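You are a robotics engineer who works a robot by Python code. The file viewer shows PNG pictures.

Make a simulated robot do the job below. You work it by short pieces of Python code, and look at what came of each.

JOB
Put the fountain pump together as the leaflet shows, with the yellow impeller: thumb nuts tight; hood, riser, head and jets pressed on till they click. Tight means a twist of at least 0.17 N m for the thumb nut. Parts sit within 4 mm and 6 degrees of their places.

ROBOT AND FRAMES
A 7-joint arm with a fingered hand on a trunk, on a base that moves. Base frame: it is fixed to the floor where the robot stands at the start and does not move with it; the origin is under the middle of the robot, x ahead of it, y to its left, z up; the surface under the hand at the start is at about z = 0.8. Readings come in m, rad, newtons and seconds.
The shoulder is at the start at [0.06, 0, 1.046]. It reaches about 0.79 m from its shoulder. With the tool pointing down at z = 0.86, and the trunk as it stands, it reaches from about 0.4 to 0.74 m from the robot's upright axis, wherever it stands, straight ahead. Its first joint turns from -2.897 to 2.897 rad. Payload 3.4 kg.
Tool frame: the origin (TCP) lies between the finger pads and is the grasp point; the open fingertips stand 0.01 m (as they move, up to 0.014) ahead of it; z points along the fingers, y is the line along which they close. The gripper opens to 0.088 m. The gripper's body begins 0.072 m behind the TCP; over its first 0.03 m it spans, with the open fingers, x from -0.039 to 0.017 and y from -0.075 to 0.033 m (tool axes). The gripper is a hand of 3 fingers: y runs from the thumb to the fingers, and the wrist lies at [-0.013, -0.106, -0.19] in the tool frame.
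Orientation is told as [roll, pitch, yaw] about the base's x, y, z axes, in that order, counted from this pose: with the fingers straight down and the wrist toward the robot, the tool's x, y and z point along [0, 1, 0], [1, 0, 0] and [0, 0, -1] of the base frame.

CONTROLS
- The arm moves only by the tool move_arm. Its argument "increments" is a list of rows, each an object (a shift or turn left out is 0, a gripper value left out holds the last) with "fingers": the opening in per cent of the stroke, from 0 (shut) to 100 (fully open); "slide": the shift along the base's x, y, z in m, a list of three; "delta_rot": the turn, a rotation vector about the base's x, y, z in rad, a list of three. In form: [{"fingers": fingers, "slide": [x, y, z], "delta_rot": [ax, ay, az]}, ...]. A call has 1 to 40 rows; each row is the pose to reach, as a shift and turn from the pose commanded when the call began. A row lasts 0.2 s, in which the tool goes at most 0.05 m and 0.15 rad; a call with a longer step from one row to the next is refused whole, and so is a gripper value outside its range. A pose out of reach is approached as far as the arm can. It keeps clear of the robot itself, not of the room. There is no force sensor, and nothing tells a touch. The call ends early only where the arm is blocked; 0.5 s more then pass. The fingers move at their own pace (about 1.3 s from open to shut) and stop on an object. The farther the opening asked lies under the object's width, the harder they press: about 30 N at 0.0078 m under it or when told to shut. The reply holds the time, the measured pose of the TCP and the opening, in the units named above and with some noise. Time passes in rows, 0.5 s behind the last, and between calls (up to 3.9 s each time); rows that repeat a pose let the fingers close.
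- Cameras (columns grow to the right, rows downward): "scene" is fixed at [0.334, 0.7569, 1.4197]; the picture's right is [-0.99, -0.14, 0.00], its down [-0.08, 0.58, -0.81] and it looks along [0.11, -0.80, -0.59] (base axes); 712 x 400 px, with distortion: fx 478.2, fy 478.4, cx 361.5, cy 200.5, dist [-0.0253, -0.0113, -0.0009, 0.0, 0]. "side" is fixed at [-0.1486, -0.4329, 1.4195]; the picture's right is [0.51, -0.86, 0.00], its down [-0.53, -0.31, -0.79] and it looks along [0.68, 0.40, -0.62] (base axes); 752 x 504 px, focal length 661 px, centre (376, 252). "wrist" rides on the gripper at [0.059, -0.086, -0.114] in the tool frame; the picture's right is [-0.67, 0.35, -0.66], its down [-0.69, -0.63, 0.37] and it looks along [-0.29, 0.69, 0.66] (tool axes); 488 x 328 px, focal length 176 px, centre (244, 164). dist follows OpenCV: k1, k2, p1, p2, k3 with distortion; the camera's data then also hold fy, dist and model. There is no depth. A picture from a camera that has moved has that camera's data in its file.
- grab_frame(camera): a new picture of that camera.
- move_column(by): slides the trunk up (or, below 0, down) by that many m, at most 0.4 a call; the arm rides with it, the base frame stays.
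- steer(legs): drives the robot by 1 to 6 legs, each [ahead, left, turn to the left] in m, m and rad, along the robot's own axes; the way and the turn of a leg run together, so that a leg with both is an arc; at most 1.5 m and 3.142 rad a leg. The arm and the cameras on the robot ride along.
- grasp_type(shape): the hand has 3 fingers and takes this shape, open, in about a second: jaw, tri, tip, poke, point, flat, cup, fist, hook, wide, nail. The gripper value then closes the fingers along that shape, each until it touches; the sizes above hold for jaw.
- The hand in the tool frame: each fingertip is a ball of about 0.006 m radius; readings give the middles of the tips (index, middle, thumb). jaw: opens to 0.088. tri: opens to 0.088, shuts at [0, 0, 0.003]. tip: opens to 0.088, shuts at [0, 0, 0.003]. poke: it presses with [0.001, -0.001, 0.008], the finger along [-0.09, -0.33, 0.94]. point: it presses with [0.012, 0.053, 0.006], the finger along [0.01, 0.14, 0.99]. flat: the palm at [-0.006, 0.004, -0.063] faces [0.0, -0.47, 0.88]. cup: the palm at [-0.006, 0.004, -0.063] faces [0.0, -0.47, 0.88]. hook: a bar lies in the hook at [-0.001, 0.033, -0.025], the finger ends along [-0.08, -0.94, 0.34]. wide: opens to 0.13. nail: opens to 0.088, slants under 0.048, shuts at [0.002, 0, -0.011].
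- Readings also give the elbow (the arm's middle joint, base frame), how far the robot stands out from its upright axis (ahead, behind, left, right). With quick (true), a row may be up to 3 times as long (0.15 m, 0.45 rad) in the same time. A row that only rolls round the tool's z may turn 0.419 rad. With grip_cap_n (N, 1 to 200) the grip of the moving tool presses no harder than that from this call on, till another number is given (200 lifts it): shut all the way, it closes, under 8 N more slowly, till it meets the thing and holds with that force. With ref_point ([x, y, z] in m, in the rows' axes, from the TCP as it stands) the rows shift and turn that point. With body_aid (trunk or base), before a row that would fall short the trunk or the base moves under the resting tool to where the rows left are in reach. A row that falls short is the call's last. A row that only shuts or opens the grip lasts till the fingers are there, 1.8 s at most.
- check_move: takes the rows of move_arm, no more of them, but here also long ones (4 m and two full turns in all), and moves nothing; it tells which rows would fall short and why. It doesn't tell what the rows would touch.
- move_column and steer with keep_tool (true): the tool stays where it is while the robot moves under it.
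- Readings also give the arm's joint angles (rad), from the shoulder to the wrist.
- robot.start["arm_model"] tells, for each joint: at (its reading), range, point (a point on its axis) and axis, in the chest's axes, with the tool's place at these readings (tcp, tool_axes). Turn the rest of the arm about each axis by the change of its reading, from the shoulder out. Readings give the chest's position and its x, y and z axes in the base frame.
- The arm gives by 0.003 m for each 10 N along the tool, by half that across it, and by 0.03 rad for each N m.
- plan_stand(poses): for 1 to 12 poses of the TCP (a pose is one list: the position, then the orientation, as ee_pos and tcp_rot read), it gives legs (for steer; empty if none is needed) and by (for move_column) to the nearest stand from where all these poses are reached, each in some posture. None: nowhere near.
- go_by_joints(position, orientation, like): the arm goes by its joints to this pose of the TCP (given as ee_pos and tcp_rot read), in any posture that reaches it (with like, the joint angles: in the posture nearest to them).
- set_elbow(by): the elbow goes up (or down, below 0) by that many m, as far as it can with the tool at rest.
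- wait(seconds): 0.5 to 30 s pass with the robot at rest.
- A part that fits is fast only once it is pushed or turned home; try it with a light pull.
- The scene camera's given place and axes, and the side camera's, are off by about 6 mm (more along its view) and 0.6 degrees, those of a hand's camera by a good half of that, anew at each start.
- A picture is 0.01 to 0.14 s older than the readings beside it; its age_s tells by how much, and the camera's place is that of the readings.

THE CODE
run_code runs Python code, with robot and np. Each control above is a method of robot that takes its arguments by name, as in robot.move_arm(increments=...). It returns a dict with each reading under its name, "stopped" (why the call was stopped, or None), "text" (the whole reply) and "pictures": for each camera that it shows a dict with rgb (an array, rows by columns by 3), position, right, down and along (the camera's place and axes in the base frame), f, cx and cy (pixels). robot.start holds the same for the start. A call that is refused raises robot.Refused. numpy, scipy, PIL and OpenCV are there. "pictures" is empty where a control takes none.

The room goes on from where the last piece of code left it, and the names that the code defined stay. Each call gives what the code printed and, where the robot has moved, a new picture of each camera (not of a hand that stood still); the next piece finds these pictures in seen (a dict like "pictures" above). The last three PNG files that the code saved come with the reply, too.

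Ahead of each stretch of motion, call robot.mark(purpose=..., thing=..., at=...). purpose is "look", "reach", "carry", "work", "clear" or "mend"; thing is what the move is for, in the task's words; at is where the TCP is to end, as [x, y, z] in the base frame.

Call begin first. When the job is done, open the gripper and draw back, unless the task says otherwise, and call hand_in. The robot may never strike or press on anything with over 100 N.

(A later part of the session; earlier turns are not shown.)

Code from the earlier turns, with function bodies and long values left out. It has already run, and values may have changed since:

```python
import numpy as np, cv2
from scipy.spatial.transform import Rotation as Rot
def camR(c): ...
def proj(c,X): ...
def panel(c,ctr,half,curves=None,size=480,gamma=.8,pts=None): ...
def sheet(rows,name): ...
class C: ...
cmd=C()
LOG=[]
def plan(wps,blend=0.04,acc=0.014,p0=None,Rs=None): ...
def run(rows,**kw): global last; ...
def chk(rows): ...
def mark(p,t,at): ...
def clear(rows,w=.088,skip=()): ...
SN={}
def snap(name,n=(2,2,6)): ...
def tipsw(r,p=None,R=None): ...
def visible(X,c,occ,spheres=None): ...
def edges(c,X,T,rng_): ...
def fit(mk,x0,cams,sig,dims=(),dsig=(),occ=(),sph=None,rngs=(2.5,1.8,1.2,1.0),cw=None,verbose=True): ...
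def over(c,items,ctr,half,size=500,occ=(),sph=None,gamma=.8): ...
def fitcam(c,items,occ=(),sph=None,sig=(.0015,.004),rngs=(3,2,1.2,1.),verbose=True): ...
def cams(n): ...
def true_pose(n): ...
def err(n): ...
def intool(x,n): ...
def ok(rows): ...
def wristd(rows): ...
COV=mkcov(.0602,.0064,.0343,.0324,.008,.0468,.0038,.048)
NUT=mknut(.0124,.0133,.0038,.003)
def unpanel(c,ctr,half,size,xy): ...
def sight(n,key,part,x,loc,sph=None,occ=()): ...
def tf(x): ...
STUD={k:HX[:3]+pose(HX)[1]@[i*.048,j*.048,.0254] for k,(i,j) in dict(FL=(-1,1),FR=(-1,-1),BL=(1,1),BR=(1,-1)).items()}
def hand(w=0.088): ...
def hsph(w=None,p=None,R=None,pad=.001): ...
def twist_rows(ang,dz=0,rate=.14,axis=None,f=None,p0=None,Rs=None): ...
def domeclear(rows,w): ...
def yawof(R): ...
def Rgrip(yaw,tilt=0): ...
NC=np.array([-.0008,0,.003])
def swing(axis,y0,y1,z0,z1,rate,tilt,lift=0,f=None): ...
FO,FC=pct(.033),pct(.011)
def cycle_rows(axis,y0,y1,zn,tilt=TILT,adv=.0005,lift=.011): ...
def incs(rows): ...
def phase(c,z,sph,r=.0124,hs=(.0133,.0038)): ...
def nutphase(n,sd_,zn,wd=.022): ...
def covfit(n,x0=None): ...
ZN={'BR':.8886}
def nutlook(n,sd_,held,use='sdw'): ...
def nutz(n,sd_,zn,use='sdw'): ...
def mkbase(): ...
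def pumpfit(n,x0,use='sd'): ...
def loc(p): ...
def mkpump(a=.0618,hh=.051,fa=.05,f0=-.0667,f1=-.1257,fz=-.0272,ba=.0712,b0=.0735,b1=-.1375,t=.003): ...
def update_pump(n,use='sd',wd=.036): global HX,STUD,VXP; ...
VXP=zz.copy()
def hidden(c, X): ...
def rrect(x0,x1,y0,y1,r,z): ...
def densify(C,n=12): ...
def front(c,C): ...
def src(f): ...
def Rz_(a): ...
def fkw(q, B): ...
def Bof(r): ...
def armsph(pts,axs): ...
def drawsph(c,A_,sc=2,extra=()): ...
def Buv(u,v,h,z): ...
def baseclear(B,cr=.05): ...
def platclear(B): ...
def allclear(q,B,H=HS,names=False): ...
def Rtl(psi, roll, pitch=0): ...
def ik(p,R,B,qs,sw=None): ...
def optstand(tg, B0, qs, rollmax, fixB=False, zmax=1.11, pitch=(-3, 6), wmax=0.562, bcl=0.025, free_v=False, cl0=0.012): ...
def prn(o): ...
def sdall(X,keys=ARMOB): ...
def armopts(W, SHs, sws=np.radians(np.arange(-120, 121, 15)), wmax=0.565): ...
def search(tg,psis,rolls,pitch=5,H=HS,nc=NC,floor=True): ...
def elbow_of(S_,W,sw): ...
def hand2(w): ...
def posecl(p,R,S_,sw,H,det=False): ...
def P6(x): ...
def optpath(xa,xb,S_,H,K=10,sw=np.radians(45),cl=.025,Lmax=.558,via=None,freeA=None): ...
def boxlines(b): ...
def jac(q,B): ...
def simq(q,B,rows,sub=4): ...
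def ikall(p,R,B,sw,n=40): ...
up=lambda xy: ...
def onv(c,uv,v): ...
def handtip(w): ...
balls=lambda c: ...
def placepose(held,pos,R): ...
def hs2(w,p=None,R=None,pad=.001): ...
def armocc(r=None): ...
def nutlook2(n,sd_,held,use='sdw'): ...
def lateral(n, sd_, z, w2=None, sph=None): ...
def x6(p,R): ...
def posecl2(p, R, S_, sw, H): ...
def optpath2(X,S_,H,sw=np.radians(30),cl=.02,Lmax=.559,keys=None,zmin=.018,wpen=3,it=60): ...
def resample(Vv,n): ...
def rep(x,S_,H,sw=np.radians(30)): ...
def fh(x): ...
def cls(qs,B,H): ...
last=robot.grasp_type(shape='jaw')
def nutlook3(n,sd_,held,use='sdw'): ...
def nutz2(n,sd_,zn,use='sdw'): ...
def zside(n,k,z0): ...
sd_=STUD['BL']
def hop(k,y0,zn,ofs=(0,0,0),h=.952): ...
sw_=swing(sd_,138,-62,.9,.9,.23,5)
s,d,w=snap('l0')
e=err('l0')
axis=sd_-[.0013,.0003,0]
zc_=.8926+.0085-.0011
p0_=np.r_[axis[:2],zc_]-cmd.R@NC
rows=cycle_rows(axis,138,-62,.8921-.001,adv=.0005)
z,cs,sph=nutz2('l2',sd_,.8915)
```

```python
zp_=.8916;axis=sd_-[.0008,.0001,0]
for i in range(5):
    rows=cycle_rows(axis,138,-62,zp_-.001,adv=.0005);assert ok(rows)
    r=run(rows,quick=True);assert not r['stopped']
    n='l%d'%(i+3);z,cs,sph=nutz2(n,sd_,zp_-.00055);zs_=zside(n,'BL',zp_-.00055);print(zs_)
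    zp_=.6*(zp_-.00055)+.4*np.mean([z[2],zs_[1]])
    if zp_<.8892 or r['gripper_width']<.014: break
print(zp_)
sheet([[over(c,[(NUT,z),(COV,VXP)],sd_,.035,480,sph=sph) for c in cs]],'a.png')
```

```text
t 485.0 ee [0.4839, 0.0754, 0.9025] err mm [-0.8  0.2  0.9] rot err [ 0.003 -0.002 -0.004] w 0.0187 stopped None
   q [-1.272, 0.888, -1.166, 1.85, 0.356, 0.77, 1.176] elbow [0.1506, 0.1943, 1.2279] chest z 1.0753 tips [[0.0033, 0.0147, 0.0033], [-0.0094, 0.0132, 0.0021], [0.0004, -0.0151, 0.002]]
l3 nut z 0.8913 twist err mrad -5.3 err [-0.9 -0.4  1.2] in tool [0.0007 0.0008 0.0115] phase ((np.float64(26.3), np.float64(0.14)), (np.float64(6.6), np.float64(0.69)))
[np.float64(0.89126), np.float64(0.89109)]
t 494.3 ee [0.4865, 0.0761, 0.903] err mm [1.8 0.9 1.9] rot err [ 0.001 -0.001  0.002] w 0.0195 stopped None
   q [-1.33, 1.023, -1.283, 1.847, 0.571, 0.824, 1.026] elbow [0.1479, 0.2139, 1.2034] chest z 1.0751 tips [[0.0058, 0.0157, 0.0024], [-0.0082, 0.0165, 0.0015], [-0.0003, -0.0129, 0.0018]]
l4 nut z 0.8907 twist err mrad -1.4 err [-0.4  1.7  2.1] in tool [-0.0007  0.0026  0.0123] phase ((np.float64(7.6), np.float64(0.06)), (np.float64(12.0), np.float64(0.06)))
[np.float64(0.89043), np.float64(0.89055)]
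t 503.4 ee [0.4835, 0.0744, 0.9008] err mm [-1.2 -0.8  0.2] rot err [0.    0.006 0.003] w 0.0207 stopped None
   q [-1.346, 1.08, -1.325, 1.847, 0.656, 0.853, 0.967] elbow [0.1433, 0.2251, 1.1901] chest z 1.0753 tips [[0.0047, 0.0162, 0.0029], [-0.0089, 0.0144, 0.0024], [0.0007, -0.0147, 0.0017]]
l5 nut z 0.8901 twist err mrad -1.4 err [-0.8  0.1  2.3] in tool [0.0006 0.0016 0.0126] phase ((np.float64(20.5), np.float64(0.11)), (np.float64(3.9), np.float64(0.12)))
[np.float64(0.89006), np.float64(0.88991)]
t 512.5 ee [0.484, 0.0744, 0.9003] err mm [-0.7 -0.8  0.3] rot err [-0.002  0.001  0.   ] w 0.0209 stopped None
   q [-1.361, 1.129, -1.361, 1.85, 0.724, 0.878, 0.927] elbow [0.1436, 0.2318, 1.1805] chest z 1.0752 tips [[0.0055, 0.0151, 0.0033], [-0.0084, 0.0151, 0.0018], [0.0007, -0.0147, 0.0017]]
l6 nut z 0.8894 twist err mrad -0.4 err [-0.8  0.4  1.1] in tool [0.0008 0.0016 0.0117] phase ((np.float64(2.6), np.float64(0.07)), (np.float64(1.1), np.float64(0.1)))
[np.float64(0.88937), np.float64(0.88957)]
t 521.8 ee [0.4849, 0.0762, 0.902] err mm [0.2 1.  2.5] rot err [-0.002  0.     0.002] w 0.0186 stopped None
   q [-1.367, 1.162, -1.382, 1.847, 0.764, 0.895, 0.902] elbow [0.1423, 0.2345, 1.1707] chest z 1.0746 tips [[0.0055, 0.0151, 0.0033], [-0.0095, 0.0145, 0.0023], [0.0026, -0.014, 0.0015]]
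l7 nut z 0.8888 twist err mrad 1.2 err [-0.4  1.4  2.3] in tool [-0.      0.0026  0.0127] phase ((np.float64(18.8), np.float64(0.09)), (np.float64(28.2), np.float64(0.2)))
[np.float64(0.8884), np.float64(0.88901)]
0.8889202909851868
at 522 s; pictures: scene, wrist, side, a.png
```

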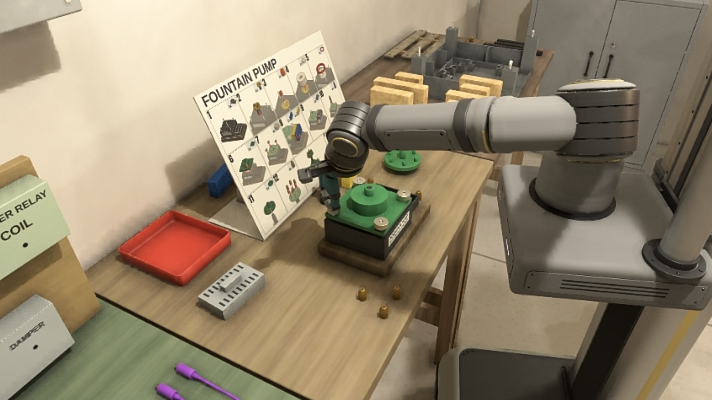

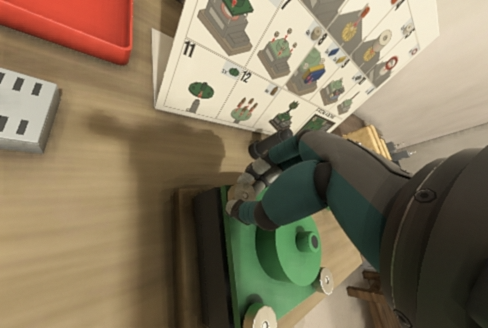

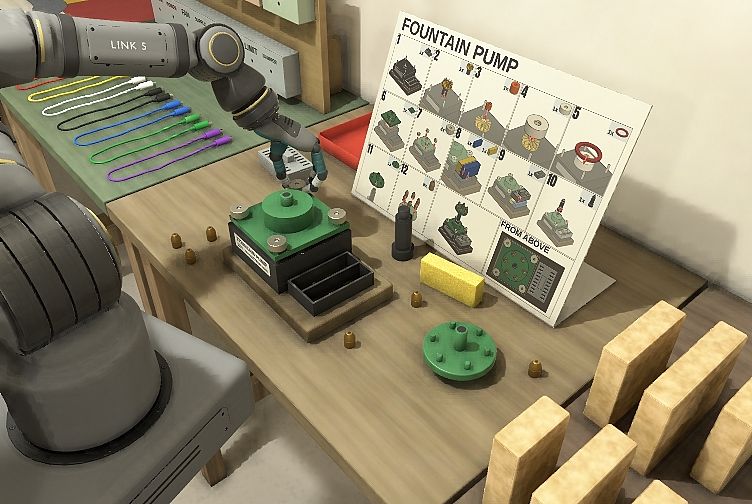

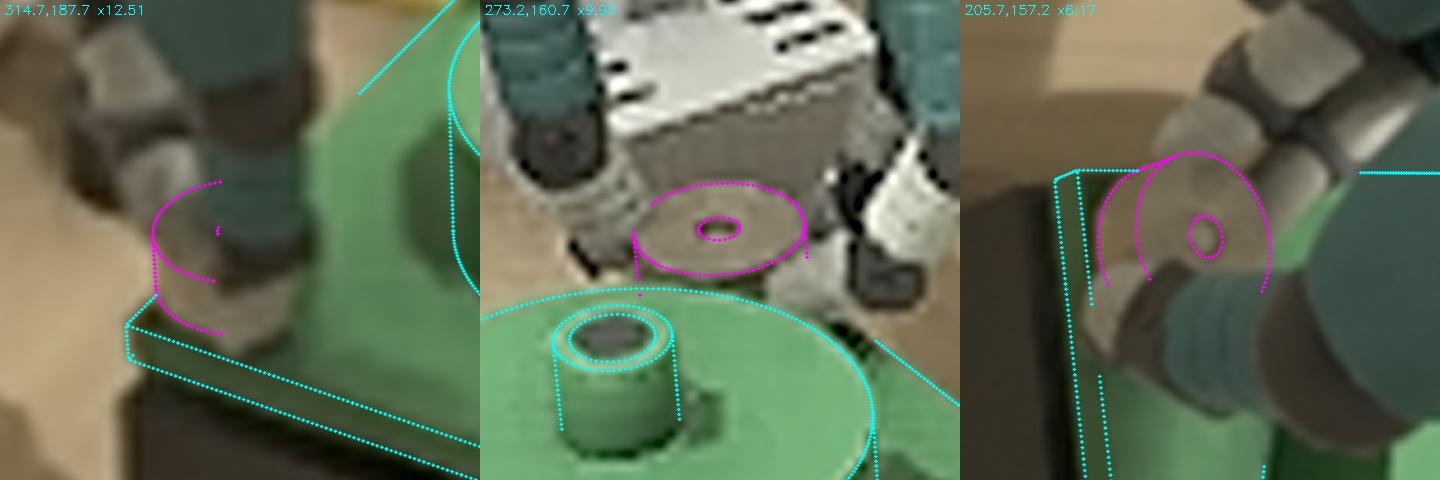

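```python
ZN['BL']=.8888;T2=-1;NC2=np.array([-.0008,.0005,.0026]);HG=.0072
def gp(k,yaw,ofs=np.zeros(3),dz=0):
    R=Rgrip(yaw,T2);return np.r_[STUD[k][:2],.8888+HG+dz]-R@NC2-ofs,R
def glook(n,k,wd):
    s,d,w=snap(n,(2,3,6));sph=np.vstack([hsph(wd),armocc()[:-4]]);x0=np.r_[STUD[k][:2],ZN[k],0,0,0]
    items=[(COV,VXP)]+[(NUT,np.r_[STUD[j][:2],ZN[j],0,0,0]) for j in ZN]
    w2=fitcam(w,items,(),hsph(wd),sig=(.0015,.005),verbose=False)
    # hand pose from the picture
    Rw=camR(w2).T@camR(w)@true_pose(n)[1];pw=w2['position']-Rw@((w['position']-true_pose(n)[0])@true_pose(n)[1])
    e=pw-cmd.p;ez=Rot.from_matrix(Rw@cmd.R.T).as_rotvec()[2];tp=tipsw(last,pw,Rw)
    print(n,'err',(e*1e3).round(1),'twist mrad',round(ez*1e3,1),'nut in tool',((x0[:3]-pw)@Rw*1e3).round(1),'tip heights',((tp[:,2]-.8888)*1e3).round(1),'tips x',(np.array(last['fingertips'])[:,0]*1e3).round(1),'w',last['gripper_width'])
    SN[n]['w2']=w2;return e
y0=-5;pe,Re=gp('BL',y0,np.array([0,.0008,.0015]))
rows=[(cmd.p+[0,0,0],cmd.R,FO),(cmd.p+[0,0,.0005],cmd.R,FO)]+plan([dict(p=pe+[0,0,.002],R=Re,v=.06,b=.002),dict(p=pe,v=.003)],acc=.025)
print(domeclear(rows,.033),len(rows));assert ok(rows)
mark('work','thumb nut',pe);run(rows,quick=True)
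e=glook('t0','BL',.033)
sheet([[panel(c,STUD['BL']-[0,0,.004],.032,None,480) for c in cams('t0')]],'a.png')
```

```text
[23. 23. 24. 24. 20. 16. 11.  8.  5.  4.  3.] 11
t 525.5 ee [0.4861, 0.0755, 0.8985] err mm [1.9 0.3 1.4] rot err [-0.005 -0.001  0.001] w 0.033 stopped None
   q [-0.88, 0.382, -0.709, 2.197, 0.724, 0.024, -0.349] elbow [0.1556, 0.0807, 1.3081] chest z 1.0751 tips [[0.0046, 0.0228, 0.0027], [-0.009, 0.0215, 0.0036], [-0.0001, -0.0237, 0.0027]]
t0 err [1.4 0.8 0.6] twist mrad -1.4 nut in tool [-0.9 -1.   8.9] tip heights [6.7 5.8 5.7] tips x [ 4.6 -9.  -0.1] w 0.033
at 526 s; pictures: scene, wrist, side, a.png
```

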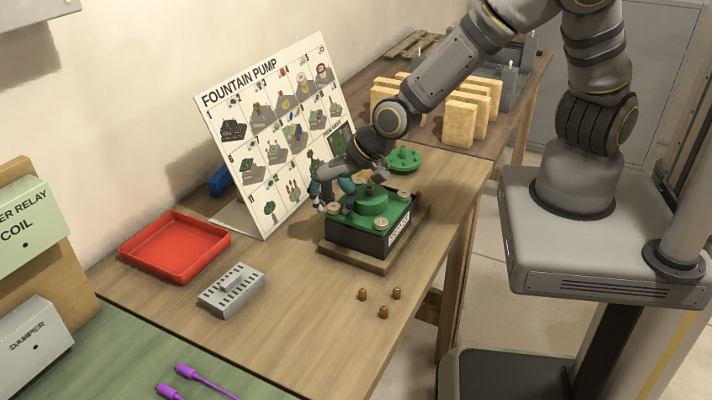

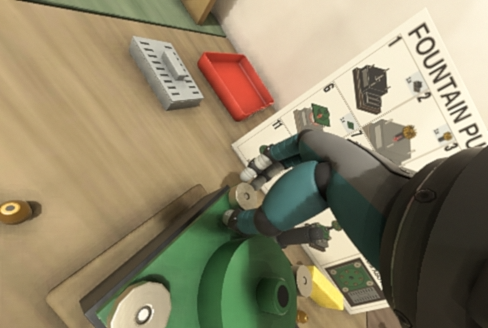

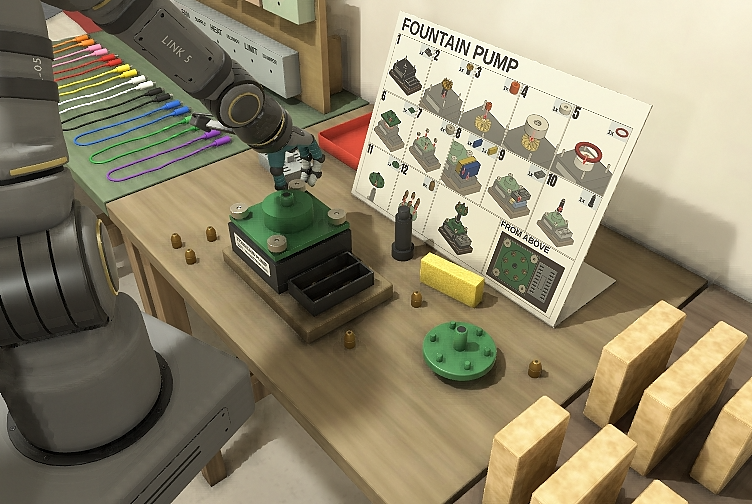

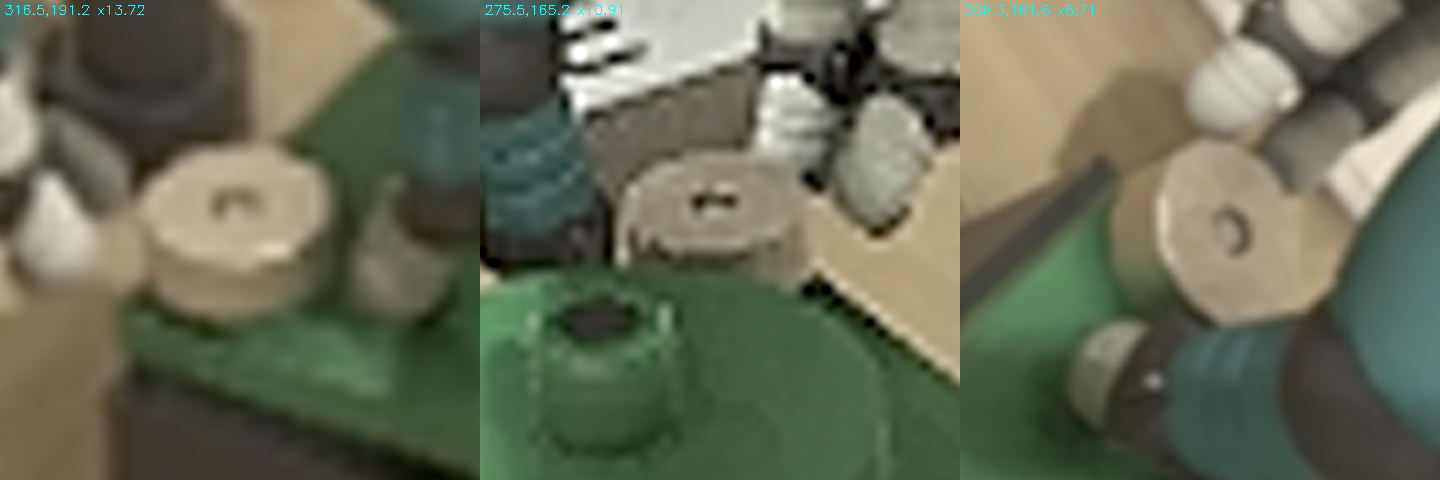

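```python
def patchshift(a,b,ctr,h=11):
    # shift of a fingertip patch between two wrist pictures, px
    x,y=int(ctr[0]),int(ctr[1]);f=4
    A=cv2.resize(cv2.cvtColor(a[y-h:y+h,x-h:x+h],cv2.COLOR_RGB2GRAY),None,fx=f,fy=f,interpolation=cv2.INTER_CUBIC).astype('f');B=cv2.resize(cv2.cvtColor(b[y-h-8:y+h+8,x-h-8:x+h+8],cv2.COLOR_RGB2GRAY),None,fx=f,fy=f,interpolation=cv2.INTER_CUBIC).astype('f')
    m=cv2.matchTemplate(B,A,cv2.TM_CCOEFF_NORMED);_,v,_,l=cv2.minMaxLoc(m);return (np.array(l)/f-8).round(2),round(v,2)
TS_={}
def tstep(k,n,y1,e,ref):
    y0=yawof(cmd.R);y0+=360*round((y1-y0)/360);m=max(2,int(np.ceil(abs(y1-y0)/6)))
    rows=[(*gp(k,y0+(y1-y0)*t,e),FC) for t in np.linspace(0,1,m+1)[1:]];assert ok(rows)
    r=robot.move_arm(increments=incs(rows),grip_cap_n=25);globals()['last']=r;cmd.p,cmd.R=rows[-1][0].copy(),rows[-1][1].copy();LOG.append((cmd.p.copy(),cmd.R.copy(),r));assert not r['stopped'],r['text']
    glook(n,k,.022);print('    yaw',y1,'thumb',patchshift(SN[ref]['W']['rgb'],SN[n]['W']['rgb'],(243,213)),'phase',nutphase(n,STUD[k],ZN[k]),'q',r['joint angles'])
def nutsheet(ns,k,name='a.png',sz=330):
    sheet([[panel(cams(n)[j],STUD[k]-[0,0,.003],.023,None,sz,.7) for n in ns] for j in (0,1,2)],name)
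e=np.array([.0014,.0008,.0006]);pe,Re=gp('BL',y0,e)
run([(pe,Re,None),(pe,Re,FC),(pe,Re,FC),(pe,Re,FC)],grip_cap_n=25);glook('t1','BL',.022);print(nutphase('t1',STUD['BL'],.8888))
tstep('BL','t2',-20,e,'t1')
nutsheet(['t1','t2'],'BL',sz=380)
```

```text
t 527.3 ee [0.4831, 0.0763, 0.8985] err mm [0.3 1.1 0.5] rot err [-0.005 -0.001  0.001] w 0.0134 stopped None
   q [-0.88, 0.379, -0.707, 2.203, 0.724, 0.021, -0.349] elbow [0.1511, 0.0809, 1.3082] chest z 1.0751 tips [[0.0053, 0.012, 0.0035], [-0.009, 0.0123, 0.0038], [-0.001, -0.0121, 0.0024]]
t1 err [ 0.7  0.6 -0.4] twist mrad -1.8 nut in tool [-0.5  1.1  8.8] tip heights [5.5 5.2 6.1] tips x [ 5.3 -9.  -1. ] w 0.0134
((np.float64(15.4), np.float64(0.27)), (np.float64(25.6), np.float64(0.17)))
t2 err [-0.   0.3 -0.8] twist mrad -4.9 nut in tool [0.2 1.5 8.4] tip heights [6.1 6.4 6.5] tips x [ 5.5 -8.4  0.5] w 0.0142
    yaw -20 thumb (array([-0.75,  0.  ]), 0.85) phase ((np.float64(10.1), np.float64(0.02)), (np.float64(8.9), np.float64(0.54))) q [-1.326, 0.674, -1.154, 2.161, 0.846, 0.209, -0.007]
at 529 s; pictures: scene, wrist, side, a.png
```

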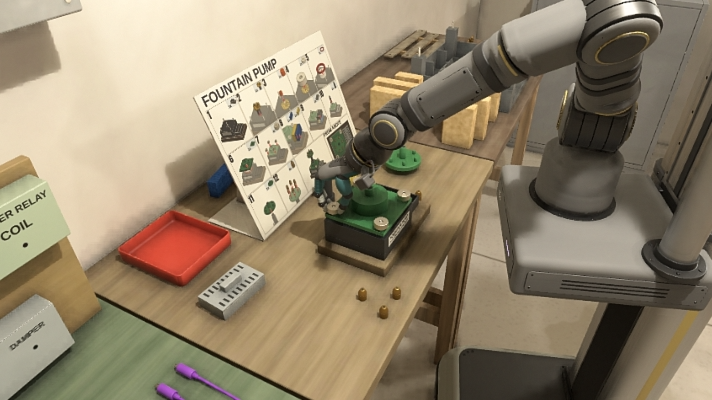

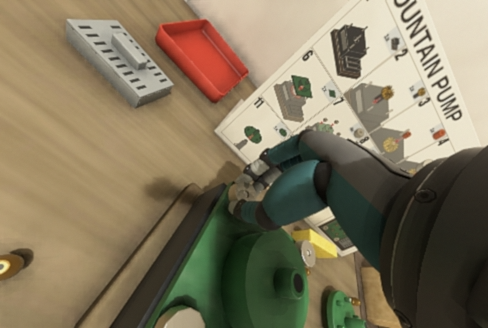

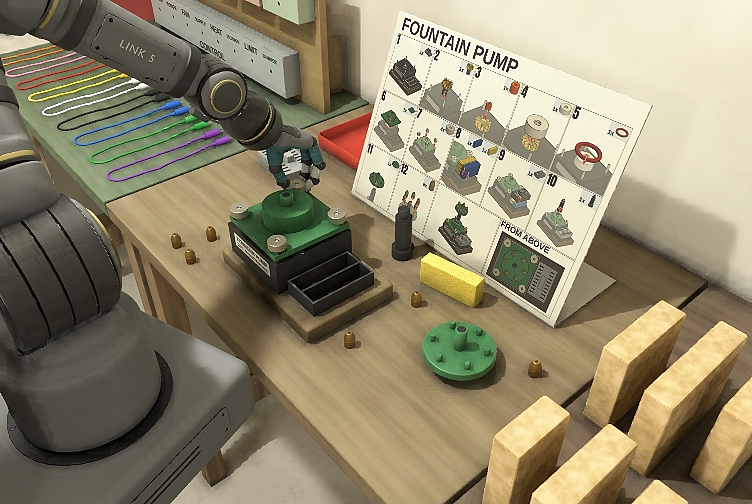

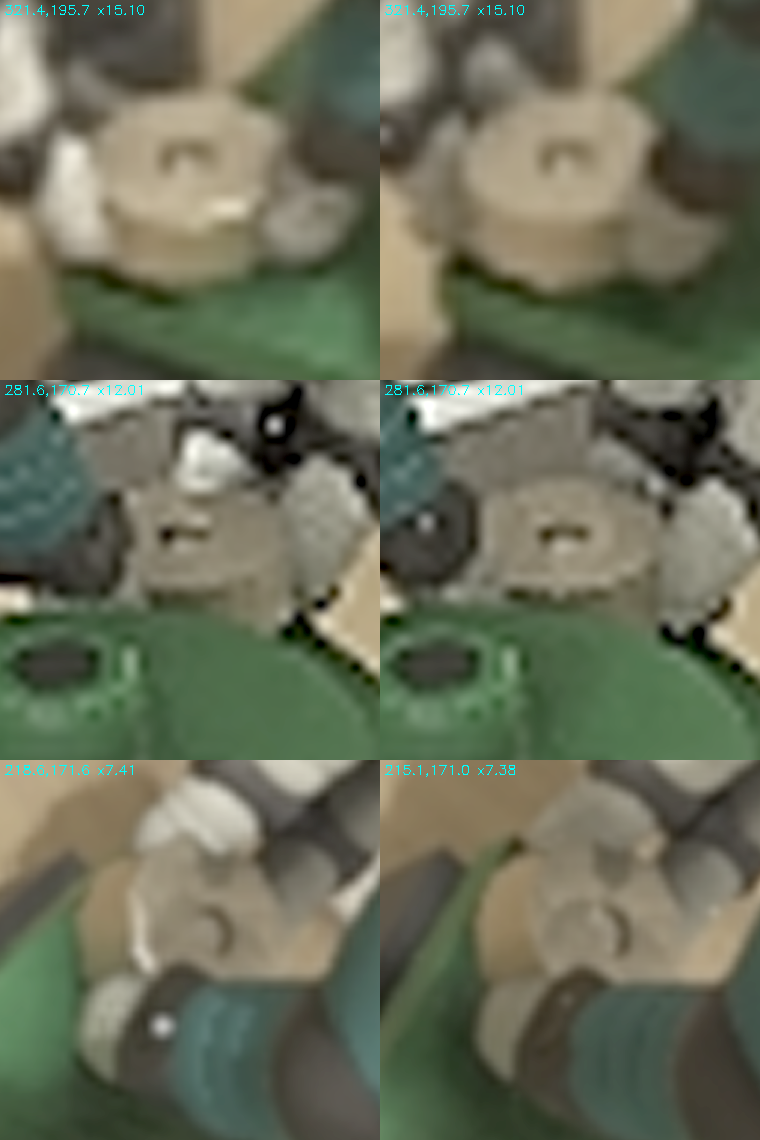

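```python
e=np.array([.0004,.0005,-.0009]);ns=['t2']
for i,y in enumerate((-35,-50,-65)):
    n='t%d'%(3+i);tstep('BL',n,y,e,'t1');ns.append(n)
    if last['fingertips'][2][0]>.0035: break
nutsheet(ns,'BL');update_pump(n,wd=.022)
```

```text
t3 err [-0.9 -0.7 -2.8] twist mrad -1.8 nut in tool [0.9 0.8 7.9] tip heights [5.  6.2 6. ] tips x [ 6.  -8.7  0.5] w 0.0143
    yaw -35 thumb (array([-0.75,  0.5 ]), 0.81) phase ((np.float64(17.5), np.float64(0.06)), (np.float64(25.1), np.float64(8.31))) q [-1.452, 0.972, -1.318, 2.073, 0.86, 0.463, 0.367]
t4 err [-1.  -0.8 -2.4] twist mrad -2.6 nut in tool [1.2 0.3 8.3] tip heights [3.7 5.5 6.4] tips x [ 6.7 -9.7  0.5] w 0.0129
    yaw -50 thumb (array([-0.75, -0.5 ]), 0.84) phase ((np.float64(2.7), np.float64(0.02)), (np.float64(0.0), np.float64(0.16))) q [-1.468, 1.196, -1.401, 1.963, 0.85, 0.719, 0.695]
t5 err [-0.4  0.3 -0.6] twist mrad -6.6 nut in tool [ 0.1  0.5 10.1] tip heights [6.2 7.3 6.7] tips x [  6.7 -10.3  -0.5] w 0.0124
    yaw -65 thumb (array([ 0.25, -2.5 ]), 0.58) phase ((np.float64(19.8), np.float64(0.08)), (np.float64(20.9), np.float64(0.15))) q [-1.421, 1.312, -1.442, 1.829, 0.796, 0.951, 0.99]
pump moved [-0.1  0.1] -0.0 total [-1.1 -1.8] 0.61
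at 532 s; pictures: scene, wrist, side, a.png
```

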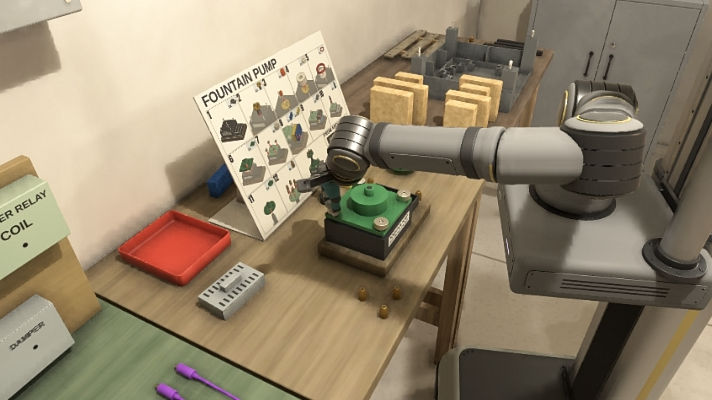

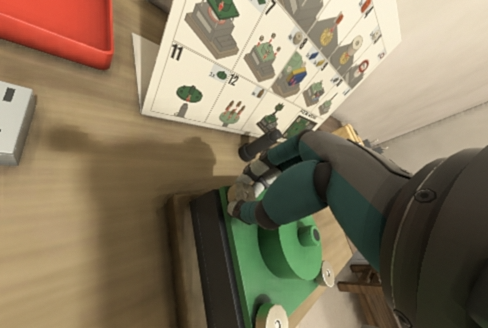

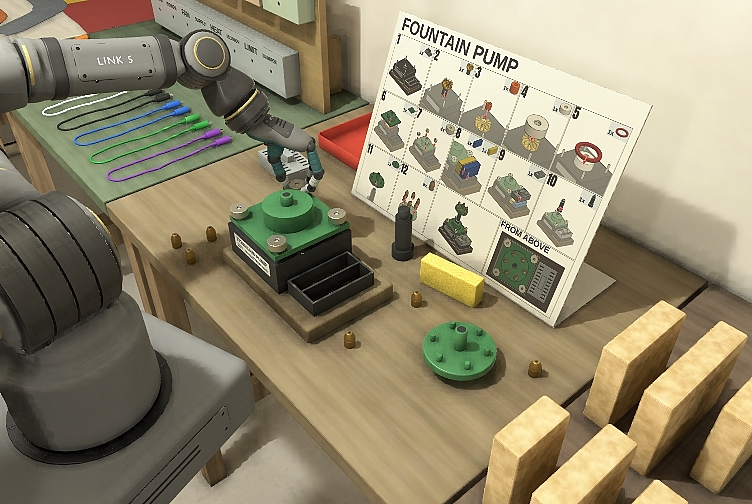

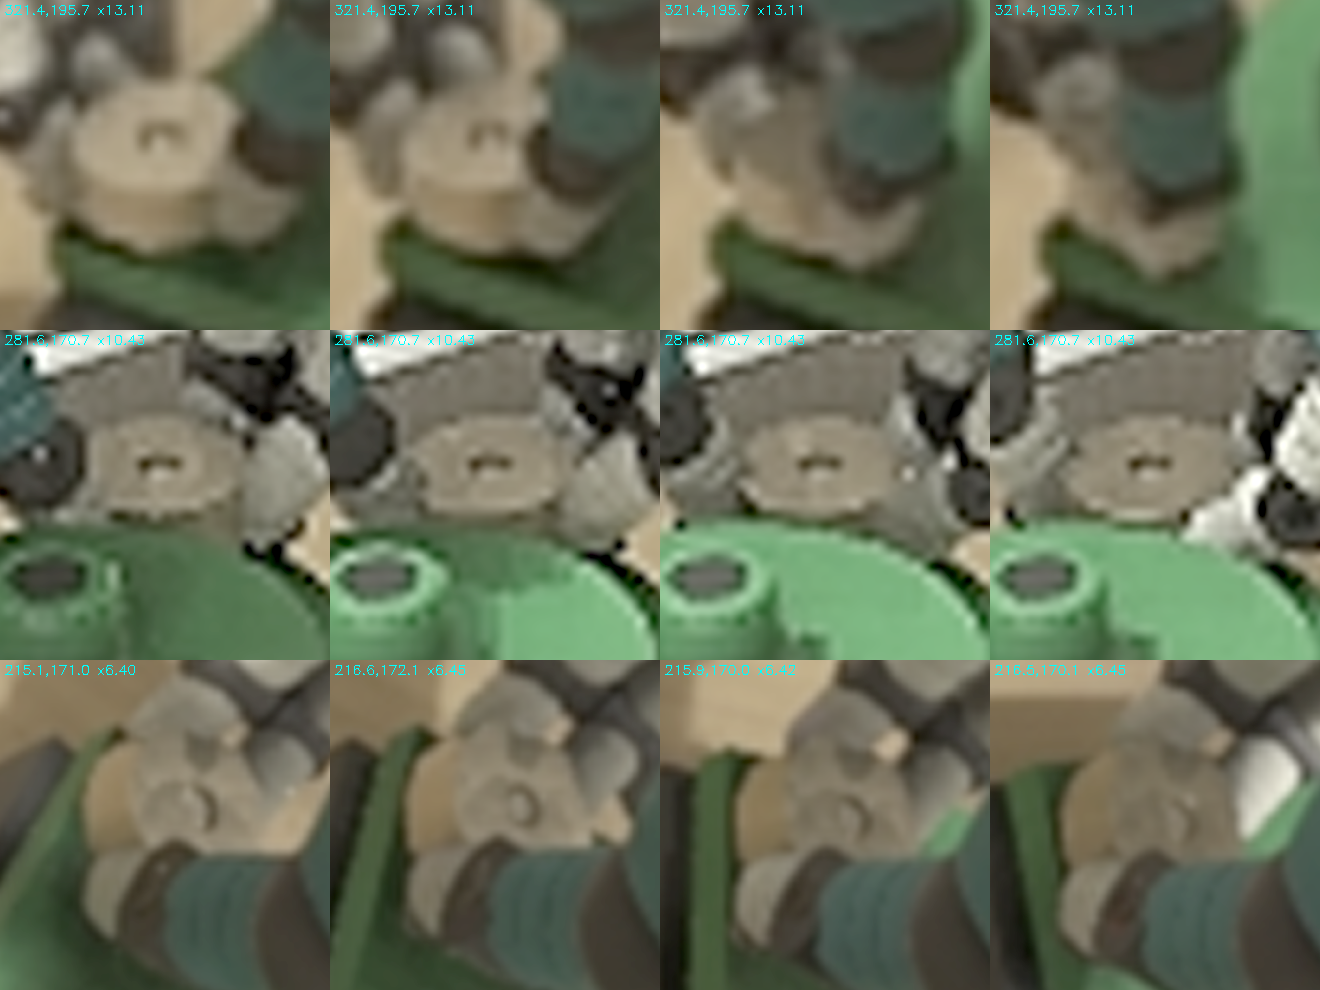

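```python
def rectify(c,ctr,half=.018,n=360,z=None):
    g=np.linspace(-half,half,n);X,Y=np.meshgrid(g,-g);P_=np.stack([ctr[0]+X,ctr[1]+Y,np.full_like(X,ctr[2])],-1).reshape(-1,3)
    uv=proj(c,P_).reshape(n,n,2).astype('f');return cv2.remap(c['rgb'].astype('f'),uv[...,0]-PXO,uv[...,1]-PXO,cv2.INTER_LANCZOS4)
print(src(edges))
PXO=.5
def enh(im):
    n=im.shape[0];g=im.mean(2);m=np.median(g[n//3:2*n//3,n//3:2*n//3]);return np.clip((im-m)*3.2+140,0,255).astype('uint8')
ims=[enh(rectify(SN[n]['w2'],np.r_[STUD['BL'][:2],.9021])) for n in ('t0','t1','t2','t3','t4','t5')]
sheet([ims[:3],ims[3:]],'a.png')
print([zside(n,'BL',.8888) for n in ('l6','l7','t0','t1','t2','t3','t4','t5')])
```

```text
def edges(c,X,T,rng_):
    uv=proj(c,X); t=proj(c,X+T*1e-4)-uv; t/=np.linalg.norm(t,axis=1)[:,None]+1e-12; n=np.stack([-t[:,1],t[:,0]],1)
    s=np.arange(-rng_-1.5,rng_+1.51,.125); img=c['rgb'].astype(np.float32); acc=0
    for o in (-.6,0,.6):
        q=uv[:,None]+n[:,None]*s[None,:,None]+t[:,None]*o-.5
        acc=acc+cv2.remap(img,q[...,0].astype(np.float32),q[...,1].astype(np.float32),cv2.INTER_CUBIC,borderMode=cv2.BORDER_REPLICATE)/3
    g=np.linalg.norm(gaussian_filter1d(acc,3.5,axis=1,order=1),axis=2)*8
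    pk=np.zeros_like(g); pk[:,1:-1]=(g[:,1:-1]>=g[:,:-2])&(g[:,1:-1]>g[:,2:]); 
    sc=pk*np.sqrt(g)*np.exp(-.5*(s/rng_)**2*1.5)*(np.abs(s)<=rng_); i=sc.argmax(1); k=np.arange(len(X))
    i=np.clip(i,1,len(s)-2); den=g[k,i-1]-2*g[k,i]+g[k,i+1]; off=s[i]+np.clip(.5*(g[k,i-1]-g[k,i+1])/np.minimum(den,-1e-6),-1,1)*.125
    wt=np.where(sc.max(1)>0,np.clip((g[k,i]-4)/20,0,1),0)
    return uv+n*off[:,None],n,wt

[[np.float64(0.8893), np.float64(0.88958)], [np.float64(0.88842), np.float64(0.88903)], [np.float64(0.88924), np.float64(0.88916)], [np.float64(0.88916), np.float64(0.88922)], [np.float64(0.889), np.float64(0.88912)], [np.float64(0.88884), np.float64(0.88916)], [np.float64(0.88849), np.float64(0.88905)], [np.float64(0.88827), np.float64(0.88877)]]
at 532 s; pictures: a.png
```

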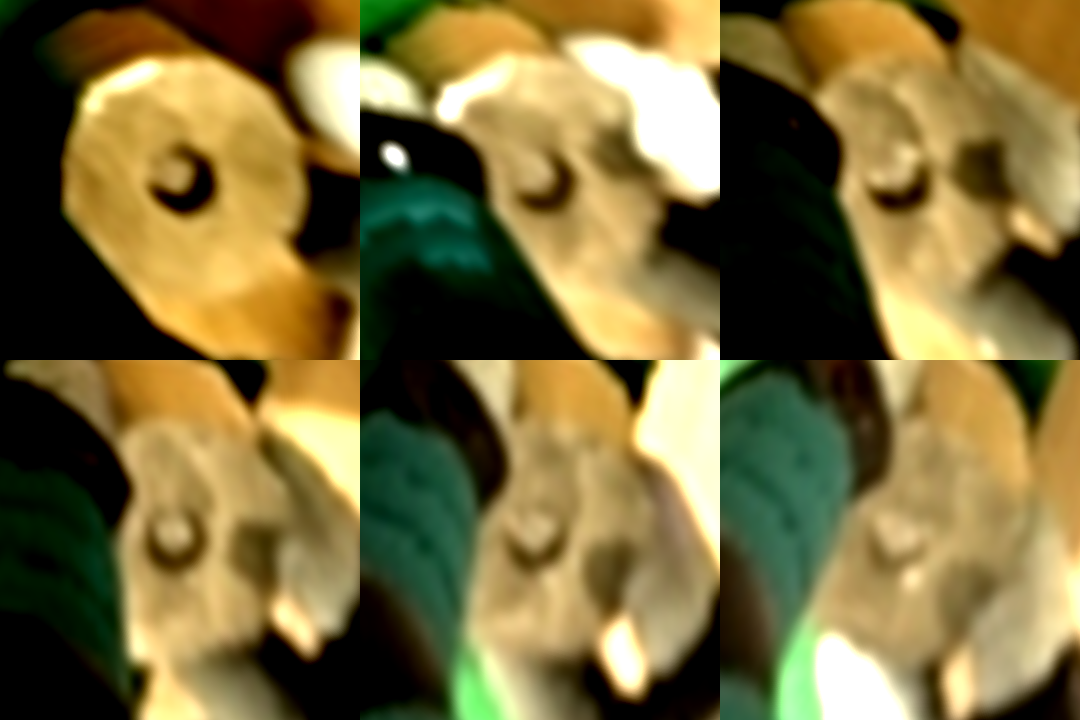

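```python
def nphase(n,k,wd,c=None,show_=False):
    s,d,w=cams(n);c=c or w;sph=hsph(wd,SN[n]['p'],SN[n]['R'],pad=.0015) if SN[n]['r']['shape']=='jaw' else hs2(wd,SN[n]['p'],SN[n]['R'],pad=.0015)
    uv=proj(c,STUD[k])[0]
    if (STUD[k]-c['position'])@camR(c)[2]<.03 or not(15<uv[0]<c['rgb'].shape[1]-15 and 15<uv[1]<c['rgb'].shape[0]-15): return None
    z=fit(NUT,np.r_[STUD[k][:2],.8888,0,0,0],[c],[.002,.002,1e-5],sph=sph,occ=[(COV,VXP)],verbose=False)
    a=np.radians(np.arange(0,360,1.5));e=np.stack([np.cos(a),np.sin(a),0*a],1);T=np.stack([-np.sin(a),np.cos(a),0*a],1);A=[];b=[];W_=[]
    for j,h in enumerate((.0133,.0038)):
        X=z[:3]+e*.0124+[0,0,h];v=visible(X,c,[(NUT,z),(COV,VXP)],sph)
        if v.sum()<15: continue
        uv,nn,wt=edges(c,X[v],T[v],1.3);u0=proj(c,X[v]);g=((proj(c,X[v]+e[v]*.001)-u0)*nn).sum(1);dr=((uv-u0)*nn).sum(1)/g;aa=a[v]
        low=np.stack([np.ones_like(aa)]+[f(m*aa) for m in (1,2,3) for f in (np.cos,np.sin)],1);L_=np.zeros((len(aa),14));L_[:,7*j:7*j+7]=low
        A.append(np.c_[np.cos(12*aa),np.sin(12*aa),L_]);b.append(dr);W_.append(np.sqrt(wt)*np.abs(g))
    if not A: return None
    A=np.vstack(A);b=np.concatenate(b);wt=np.concatenate(W_);w_=wt.copy();Rg_=np.diag([0,0]+[.3]*14)
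    for it in range(8):
        co=np.linalg.lstsq(np.vstack([A*w_[:,None],Rg_]),np.r_[b*w_,np.zeros(16)],rcond=None)[0];rs=b-A@co;w_=wt/np.sqrt(1+(rs/.15)**2)
    sdv=np.sqrt((w_**2*rs**2).sum()/(w_**2).sum())/np.sqrt((w_**2).sum()**2/(w_**4).sum()/2/3);C_=co[0]+1j*co[1]
    return round(np.degrees(np.angle(C_))/12%30,1),round(abs(C_),2),round(np.degrees(sdv/abs(C_))/12,1)
for k in ('BR','FL','FR'):
    print(k,[(n,nphase(n,k,SN[n]['r']['gripper_width'])) for n in ('c0','a6','a7','b7','b9','f3','f10','l0','l2','l6','t0','t3','t5')])
print('BL',[(n,nphase(n,'BL',max(.02,SN[n]['r']['gripper_width']))) for n in ('l7','t0','t1','t2','t3','t4','t5')])
```

```text
code136:17: RuntimeWarning: invalid value encountered in scalar divide
  sdv=np.sqrt((w_**2*rs**2).sum()/(w_**2).sum())/np.sqrt((w_**2).sum()**2/(w_**4).sum()/2/3);C_=co[0]+1j*co[1]
BR [('c0', None), ('a6', (np.float64(15.2), np.float64(0.16), np.float64(0.2))), ('a7', (np.float64(15.1), np.float64(0.16), np.float64(0.3))), ('b7', (np.float64(15.3), np.float64(0.16), np.float64(0.3))), ('b9', (np.float64(15.8), np.float64(0.15), np.float64(0.3))), ('f3', (np.float64(16.5), np.float64(0.11), np.float64(0.7))), ('f10', (np.float64(16.1), np.float64(0.11), np.float64(0.6))), ('l0', (np.float64(15.8), np.float64(0.16), np.float64(0.3))), ('l2', None), ('l6', None), ('t0', (np.float64(18.8), np.float64(0.07), np.float64(1.5))), ('t3', None), ('t5', (np.float64(0.0), np.float64(0.0), np.float64(nan)))]
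FL [('c0', (np.float64(28.1), np.float64(0.15), np.float64(0.5))), ('a6', (np.float64(15.3), np.float64(0.03), np.float64(6.0))), ('a7', (np.float64(29.1), np.float64(0.02), np.float64(9.6))), ('b7', None), ('b9', None), ('f3', (np.float64(24.0), np.float64(0.15), np.float64(0.8))), ('f10', (np.float64(24.1), np.float64(0.13), np.float64(1.3))), ('l0', (np.float64(27.4), np.float64(0.1), np.float64(0.7))), ('l2', None), ('l6', None), ('t0', (np.float64(26.7), np.float64(0.17), np.float64(0.3))), ('t3', None), ('t5', None)]
FR [('c0', (np.float64(29.5), np.float64(0.32), np.float64(0.7))), ('a6', None), ('a7', None), ('b7', (np.float64(10.1), np.float64(0.1), np.float64(2.1))), ('b9', (np.float64(25.3), np.float64(0.11), np.float64(1.6))), ('f3', (np.float64(0.7), np.float64(0.14), np.float64(0.6))), ('f10', (np.float64(27.2), np.float64(0.04), np.float64(2.2))), ('l0', (np.float64(22.3), np.float64(0.12), np.float64(0.5))), ('l2', None), ('l6', (np.float64(8.5), np.float64(0.29), np.float64(1.2))), ('t0', None), ('t3', None), ('t5', (np.float64(26.0), np.float64(0.68), np.float64(0.6)))]
BL [('l7', (np.float64(18.5), np.float64(0.13), np.float64(0.9))), ('t0', (np.float64(15.6), np.float64(0.15), np.float64(0.6))), ('t1', (np.float64(15.5), np.float64(0.28), np.float64(0.3))), ('t2', (np.float64(4.2), np.float64(0.06), np.float64(1.8))), ('t3', (np.float64(16.7), np.float64(0.09), np.float64(1.2))), ('t4', (np.float64(27.6), np.float64(0.08), np.float64(1.7))), ('t5', (np.float64(17.3), np.float64(0.09), np.float64(1.3)))]
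at 532 s; pictures: none, as the robot has not moved
```

```python
T2=2;HG=.0078
def yawrows(k,y1,e,f,rate=.2,lift=0):
    y0=yawof(cmd.R);y0+=360*round((y1-y0)/360);n=int(np.ceil(abs(np.radians(y1-y0))/rate))+2;st_=np.ones(n);st_[[0,-1]]=.33;st_[[1,-2]]=.7;cs=np.cumsum(st_)/st_.sum()
    p0,R0_=gp(k,y0,e);dp=cmd.p-p0;dr=Rot.from_matrix(cmd.R@R0_.T).as_rotvec();rows=[]
    for i,t in enumerate(cs):
        p,R=gp(k,y0+(y1-y0)*t,e,lift*min(1,(i+1)/2,(n-1-i)/2.));rows.append((p+dp*(1-t),Rot.from_rotvec(dr*(1-t)).as_matrix()@R,f))
    return rows
def opn(): return run([(cmd.p,cmd.R,FO)])
def regrip(k,y,e,n):
    rows=yawrows(k,y,e,FO,.3,.003);assert ok(rows);run(rows,quick=True);e2=glook(n,k,.033);print('   open phase',nphase(n,k,.033));return e2
def stroke(k,y,e,n,cap=25,rate=.15):
    pe,Re=gp(k,yawof(cmd.R),e);rows=[(pe,Re,FC),(pe,Re,FC),(pe,Re,FC),(pe,Re,FC)];cp=cmd.p;cmd.p=pe;rr=yawrows(k,y,e,FC,rate);cmd.p=cp;rows+=rr;assert ok(rows)
    r=run(rows,quick=True,grip_cap_n=cap);assert not r['stopped'];glook(n,k,.02);print('   shut phase',nphase(n,k,.02))
    opn();glook(n+'o',k,.033);print('   open phase',nphase(n+'o',k,.033),zside(n+'o',k,.8887))
mark('work','thumb nut',gp('BL',0)[0]);opn();glook('t5o','BL',.033);print(nphase('t5o','BL',.033),zside('t5o','BL',.8887))
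e=regrip('BL',75,np.array([.0008,.0005,.0003]),'t6');print(zside('t6','BL',.8887))
stroke('BL',0,e*.8,'t7');update_pump('t7o',wd=.033)
ims=[enh(rectify(SN[n]['w2'],np.r_[STUD['BL'][:2],.9021])) for n in ('t5o','t6','t7','t7o')];sheet([ims],'a.png')
```

```text
t 533.8 ee [0.485, 0.0772, 0.9002] err mm [0.2 1.7 0.7] rot err [-0.003  0.005  0.   ] w 0.0312 stopped None
   q [-1.421, 1.312, -1.442, 1.827, 0.796, 0.953, 0.991] elbow [0.1291, 0.249, 1.1368] chest z 1.0772 tips [[0.0052, 0.0231, 0.0037], [-0.0098, 0.0223, 0.003], [0.0003, -0.022, 0.003]]
t5o err [ 0.   1.  -0.1] twist mrad -6.6 nut in tool [-0.6  0.9 10.6] tip heights [7.3 8.1 7.2] tips x [ 5.2 -9.8  0.3] w 0.0312
(np.float64(17.4), np.float64(0.08), np.float64(1.0)) [np.float64(0.88857), np.float64(0.8889)]
t 536.7 ee [0.4842, 0.0764, 0.8994] err mm [1.3 1.8 0.5] rot err [-0.001 -0.004  0.   ] w 0.0315 stopped None
   q [-0.141, 0.55, -0.25, 1.791, 0.962, 0.942, -2.021] elbow [0.2229, 0.0202, 1.2801] chest z 1.0755 tips [[0.0052, 0.0231, 0.0037], [-0.0087, 0.0212, 0.0028], [0.0003, -0.022, 0.003]]
t6 err [1.5 1.8 0.1] twist mrad -1.8 nut in tool [-0.4 -0.6 10.2] tip heights [5.6 6.6 8. ] tips x [ 5.2 -8.7  0.3] w 0.0315
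   open phase (np.float64(17.0), np.float64(0.13), np.float64(0.8))
[np.float64(0.8883), np.float64(0.88838)]
t 540.2 ee [0.484, 0.0761, 0.8998] err mm [1.  1.4 0.6] rot err [-0.005  0.003 -0.001] w 0.0148 stopped None
   q [-0.862, 0.391, -0.733, 2.164, 0.967, 0.136, -0.681] elbow [0.1559, 0.0833, 1.3087] chest z 1.0755 tips [[0.0062, 0.0139, 0.0043], [-0.0089, 0.0136, 0.003], [-0.0013, -0.0153, 0.0021]]
t7 err [0.8 0.8 0.1] twist mrad -6.0 nut in tool [-0.2  1.2 10.4] tip heights [5.6 7.  8.9] tips x [ 6.2 -8.9 -1.3] w 0.0148
   shut phase (np.float64(4.0), np.float64(0.03), np.float64(2.9))
t 541.4 ee [0.4844, 0.0767, 0.8997] err mm [1.4 2.  0.5] rot err [-0.007  0.003  0.001] w 0.0318 stopped None
   q [-0.857, 0.394, -0.731, 2.159, 0.969, 0.141, -0.684] elbow [0.1588, 0.0821, 1.3081] chest z 1.0755 tips [[0.0055, 0.0224, 0.0047], [-0.0094, 0.0236, 0.003], [-0.0002, -0.0237, 0.0012]]
t7o err [1.1 1.6 0.1] twist mrad -2.4 nut in tool [-1.   0.9 10.4] tip heights [ 4.9  6.6 10.1] tips x [ 5.5 -9.4 -0.2] w 0.0318
   open phase (np.float64(5.0), np.float64(0.09), np.float64(0.7)) [np.float64(0.88888), np.float64(0.88886)]
pump moved [-0.1 -0.1] -0.04 total [-1.1 -1.9] 0.57
at 541 s; pictures: scene, wrist, side, a.png
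```

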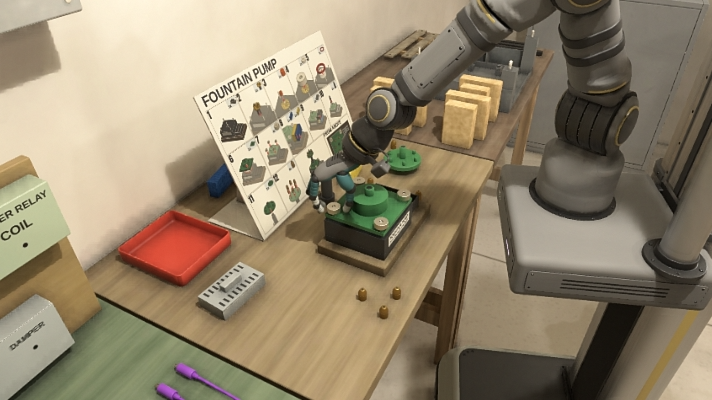

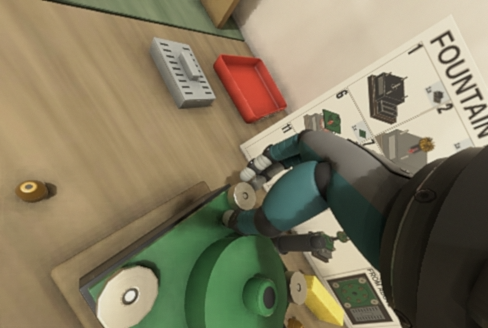

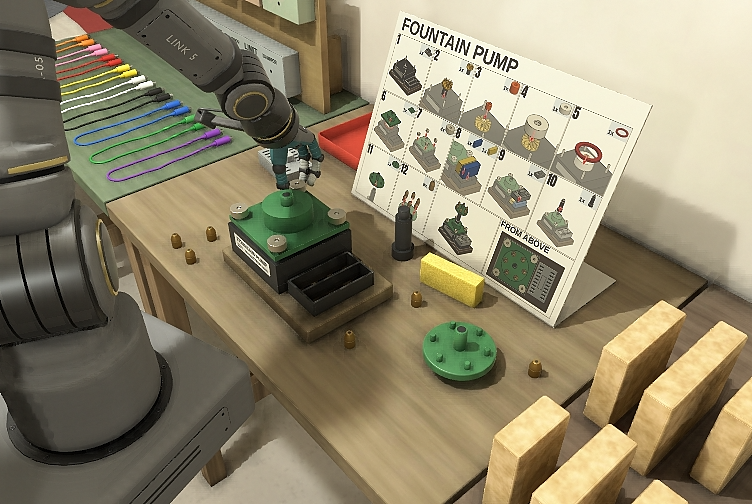

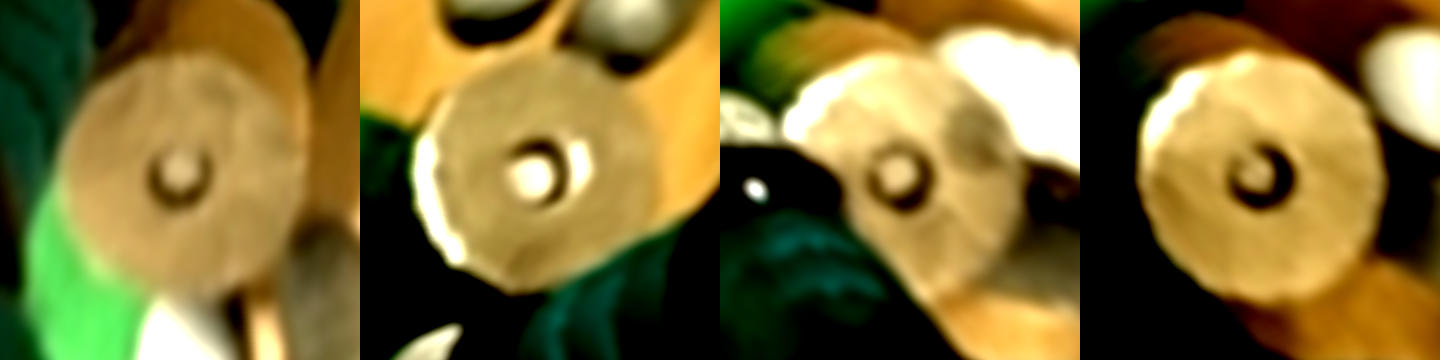

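```python
e=regrip('BL',75,np.array([.0012,.0015,.0003]),'t8')
stroke('BL',0,e*.8,'t9');update_pump('t9o',wd=.033)
print([(k,zside('t9o',k,.8887)) for k in STUD]);covfit('t9o')
ims=[enh(rectify(SN[n]['w2'],np.r_[STUD['BL'][:2],.9021])) for n in ('t7o','t8','t9','t9o')];sheet([ims],'a.png')
```

```text
t 543.3 ee [0.4834, 0.0748, 0.8984] err mm [ 0.9  1.4 -0.5] rot err [-0.005 -0.001 -0.002] w 0.0323 stopped None
   q [-0.108, 0.545, -0.211, 1.791, 0.935, 0.93, -2.004] elbow [0.2222, 0.0146, 1.2817] chest z 1.0753 tips [[0.0053, 0.0219, 0.0041], [-0.0094, 0.0236, 0.003], [-0.0002, -0.0237, 0.0012]]
t8 err [ 1.6  1.7 -0.4] twist mrad -6.7 nut in tool [-0.5  0.5  9.7] tip heights [4.7 5.7 9.5] tips x [ 5.3 -9.4 -0.2] w 0.0323
   open phase (np.float64(6.1), np.float64(0.12), np.float64(0.8))
t 547.5 ee [0.4841, 0.0775, 0.9] err mm [1.2 3.  0.4] rot err [-0.001  0.002  0.001] w 0.0158 stopped None
   q [-0.831, 0.379, -0.696, 2.166, 0.932, 0.126, -0.653] elbow [0.1579, 0.0758, 1.3087] chest z 1.0745 tips [[0.0054, 0.013, 0.0029], [-0.0081, 0.0149, 0.0026], [-0.0006, -0.0136, 0.0019]]
t9 err [1.3 2.8 0.1] twist mrad -3.3 nut in tool [-2.3  0.7 10.8] tip heights [7.5 7.7 9.3] tips x [ 5.4 -8.1 -0.6] w 0.0158
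   shut phase (np.float64(26.4), np.float64(0.1), np.float64(1.5))
t 549.0 ee [0.4821, 0.0764, 0.9005] err mm [-0.8  1.9  0.9] rot err [-0.002  0.002 -0.002] w 0.0339 stopped None
   q [-0.841, 0.38, -0.71, 2.168, 0.929, 0.129, -0.648] elbow [0.156, 0.0806, 1.3052] chest z 1.0748 tips [[0.004, 0.0217, 0.0026], [-0.0089, 0.0221, 0.0026], [-0.0011, -0.0225, 0.0026]]
t9o err [-0.3  1.3  0.2] twist mrad -6.4 nut in tool [-0.7  2.4 10.9] tip heights [7.7 7.6 9.1] tips x [ 4.  -8.9 -1.1] w 0.0339
   open phase (np.float64(4.0), np.float64(0.1), np.float64(0.9)) [np.float64(0.88871), np.float64(0.88887)]
pump moved [0. 0.] 0.03 total [-1.1 -1.9] 0.6
[('FL', [np.float64(0.88911), np.float64(0.8888)]), ('FR', [np.float64(0.88973), np.float64(0.88918)]), ('BL', [np.float64(0.88874), np.float64(0.88886)]), ('BR', [np.float64(0.88908), np.float64(0.88871)])]
   cover tilt [0.  0.4] {'FL': 0.8882, 'FR': 0.8884, 'BL': 0.8875, 'BR': 0.8877}
at 549 s; pictures: scene, wrist, side, a.png
```

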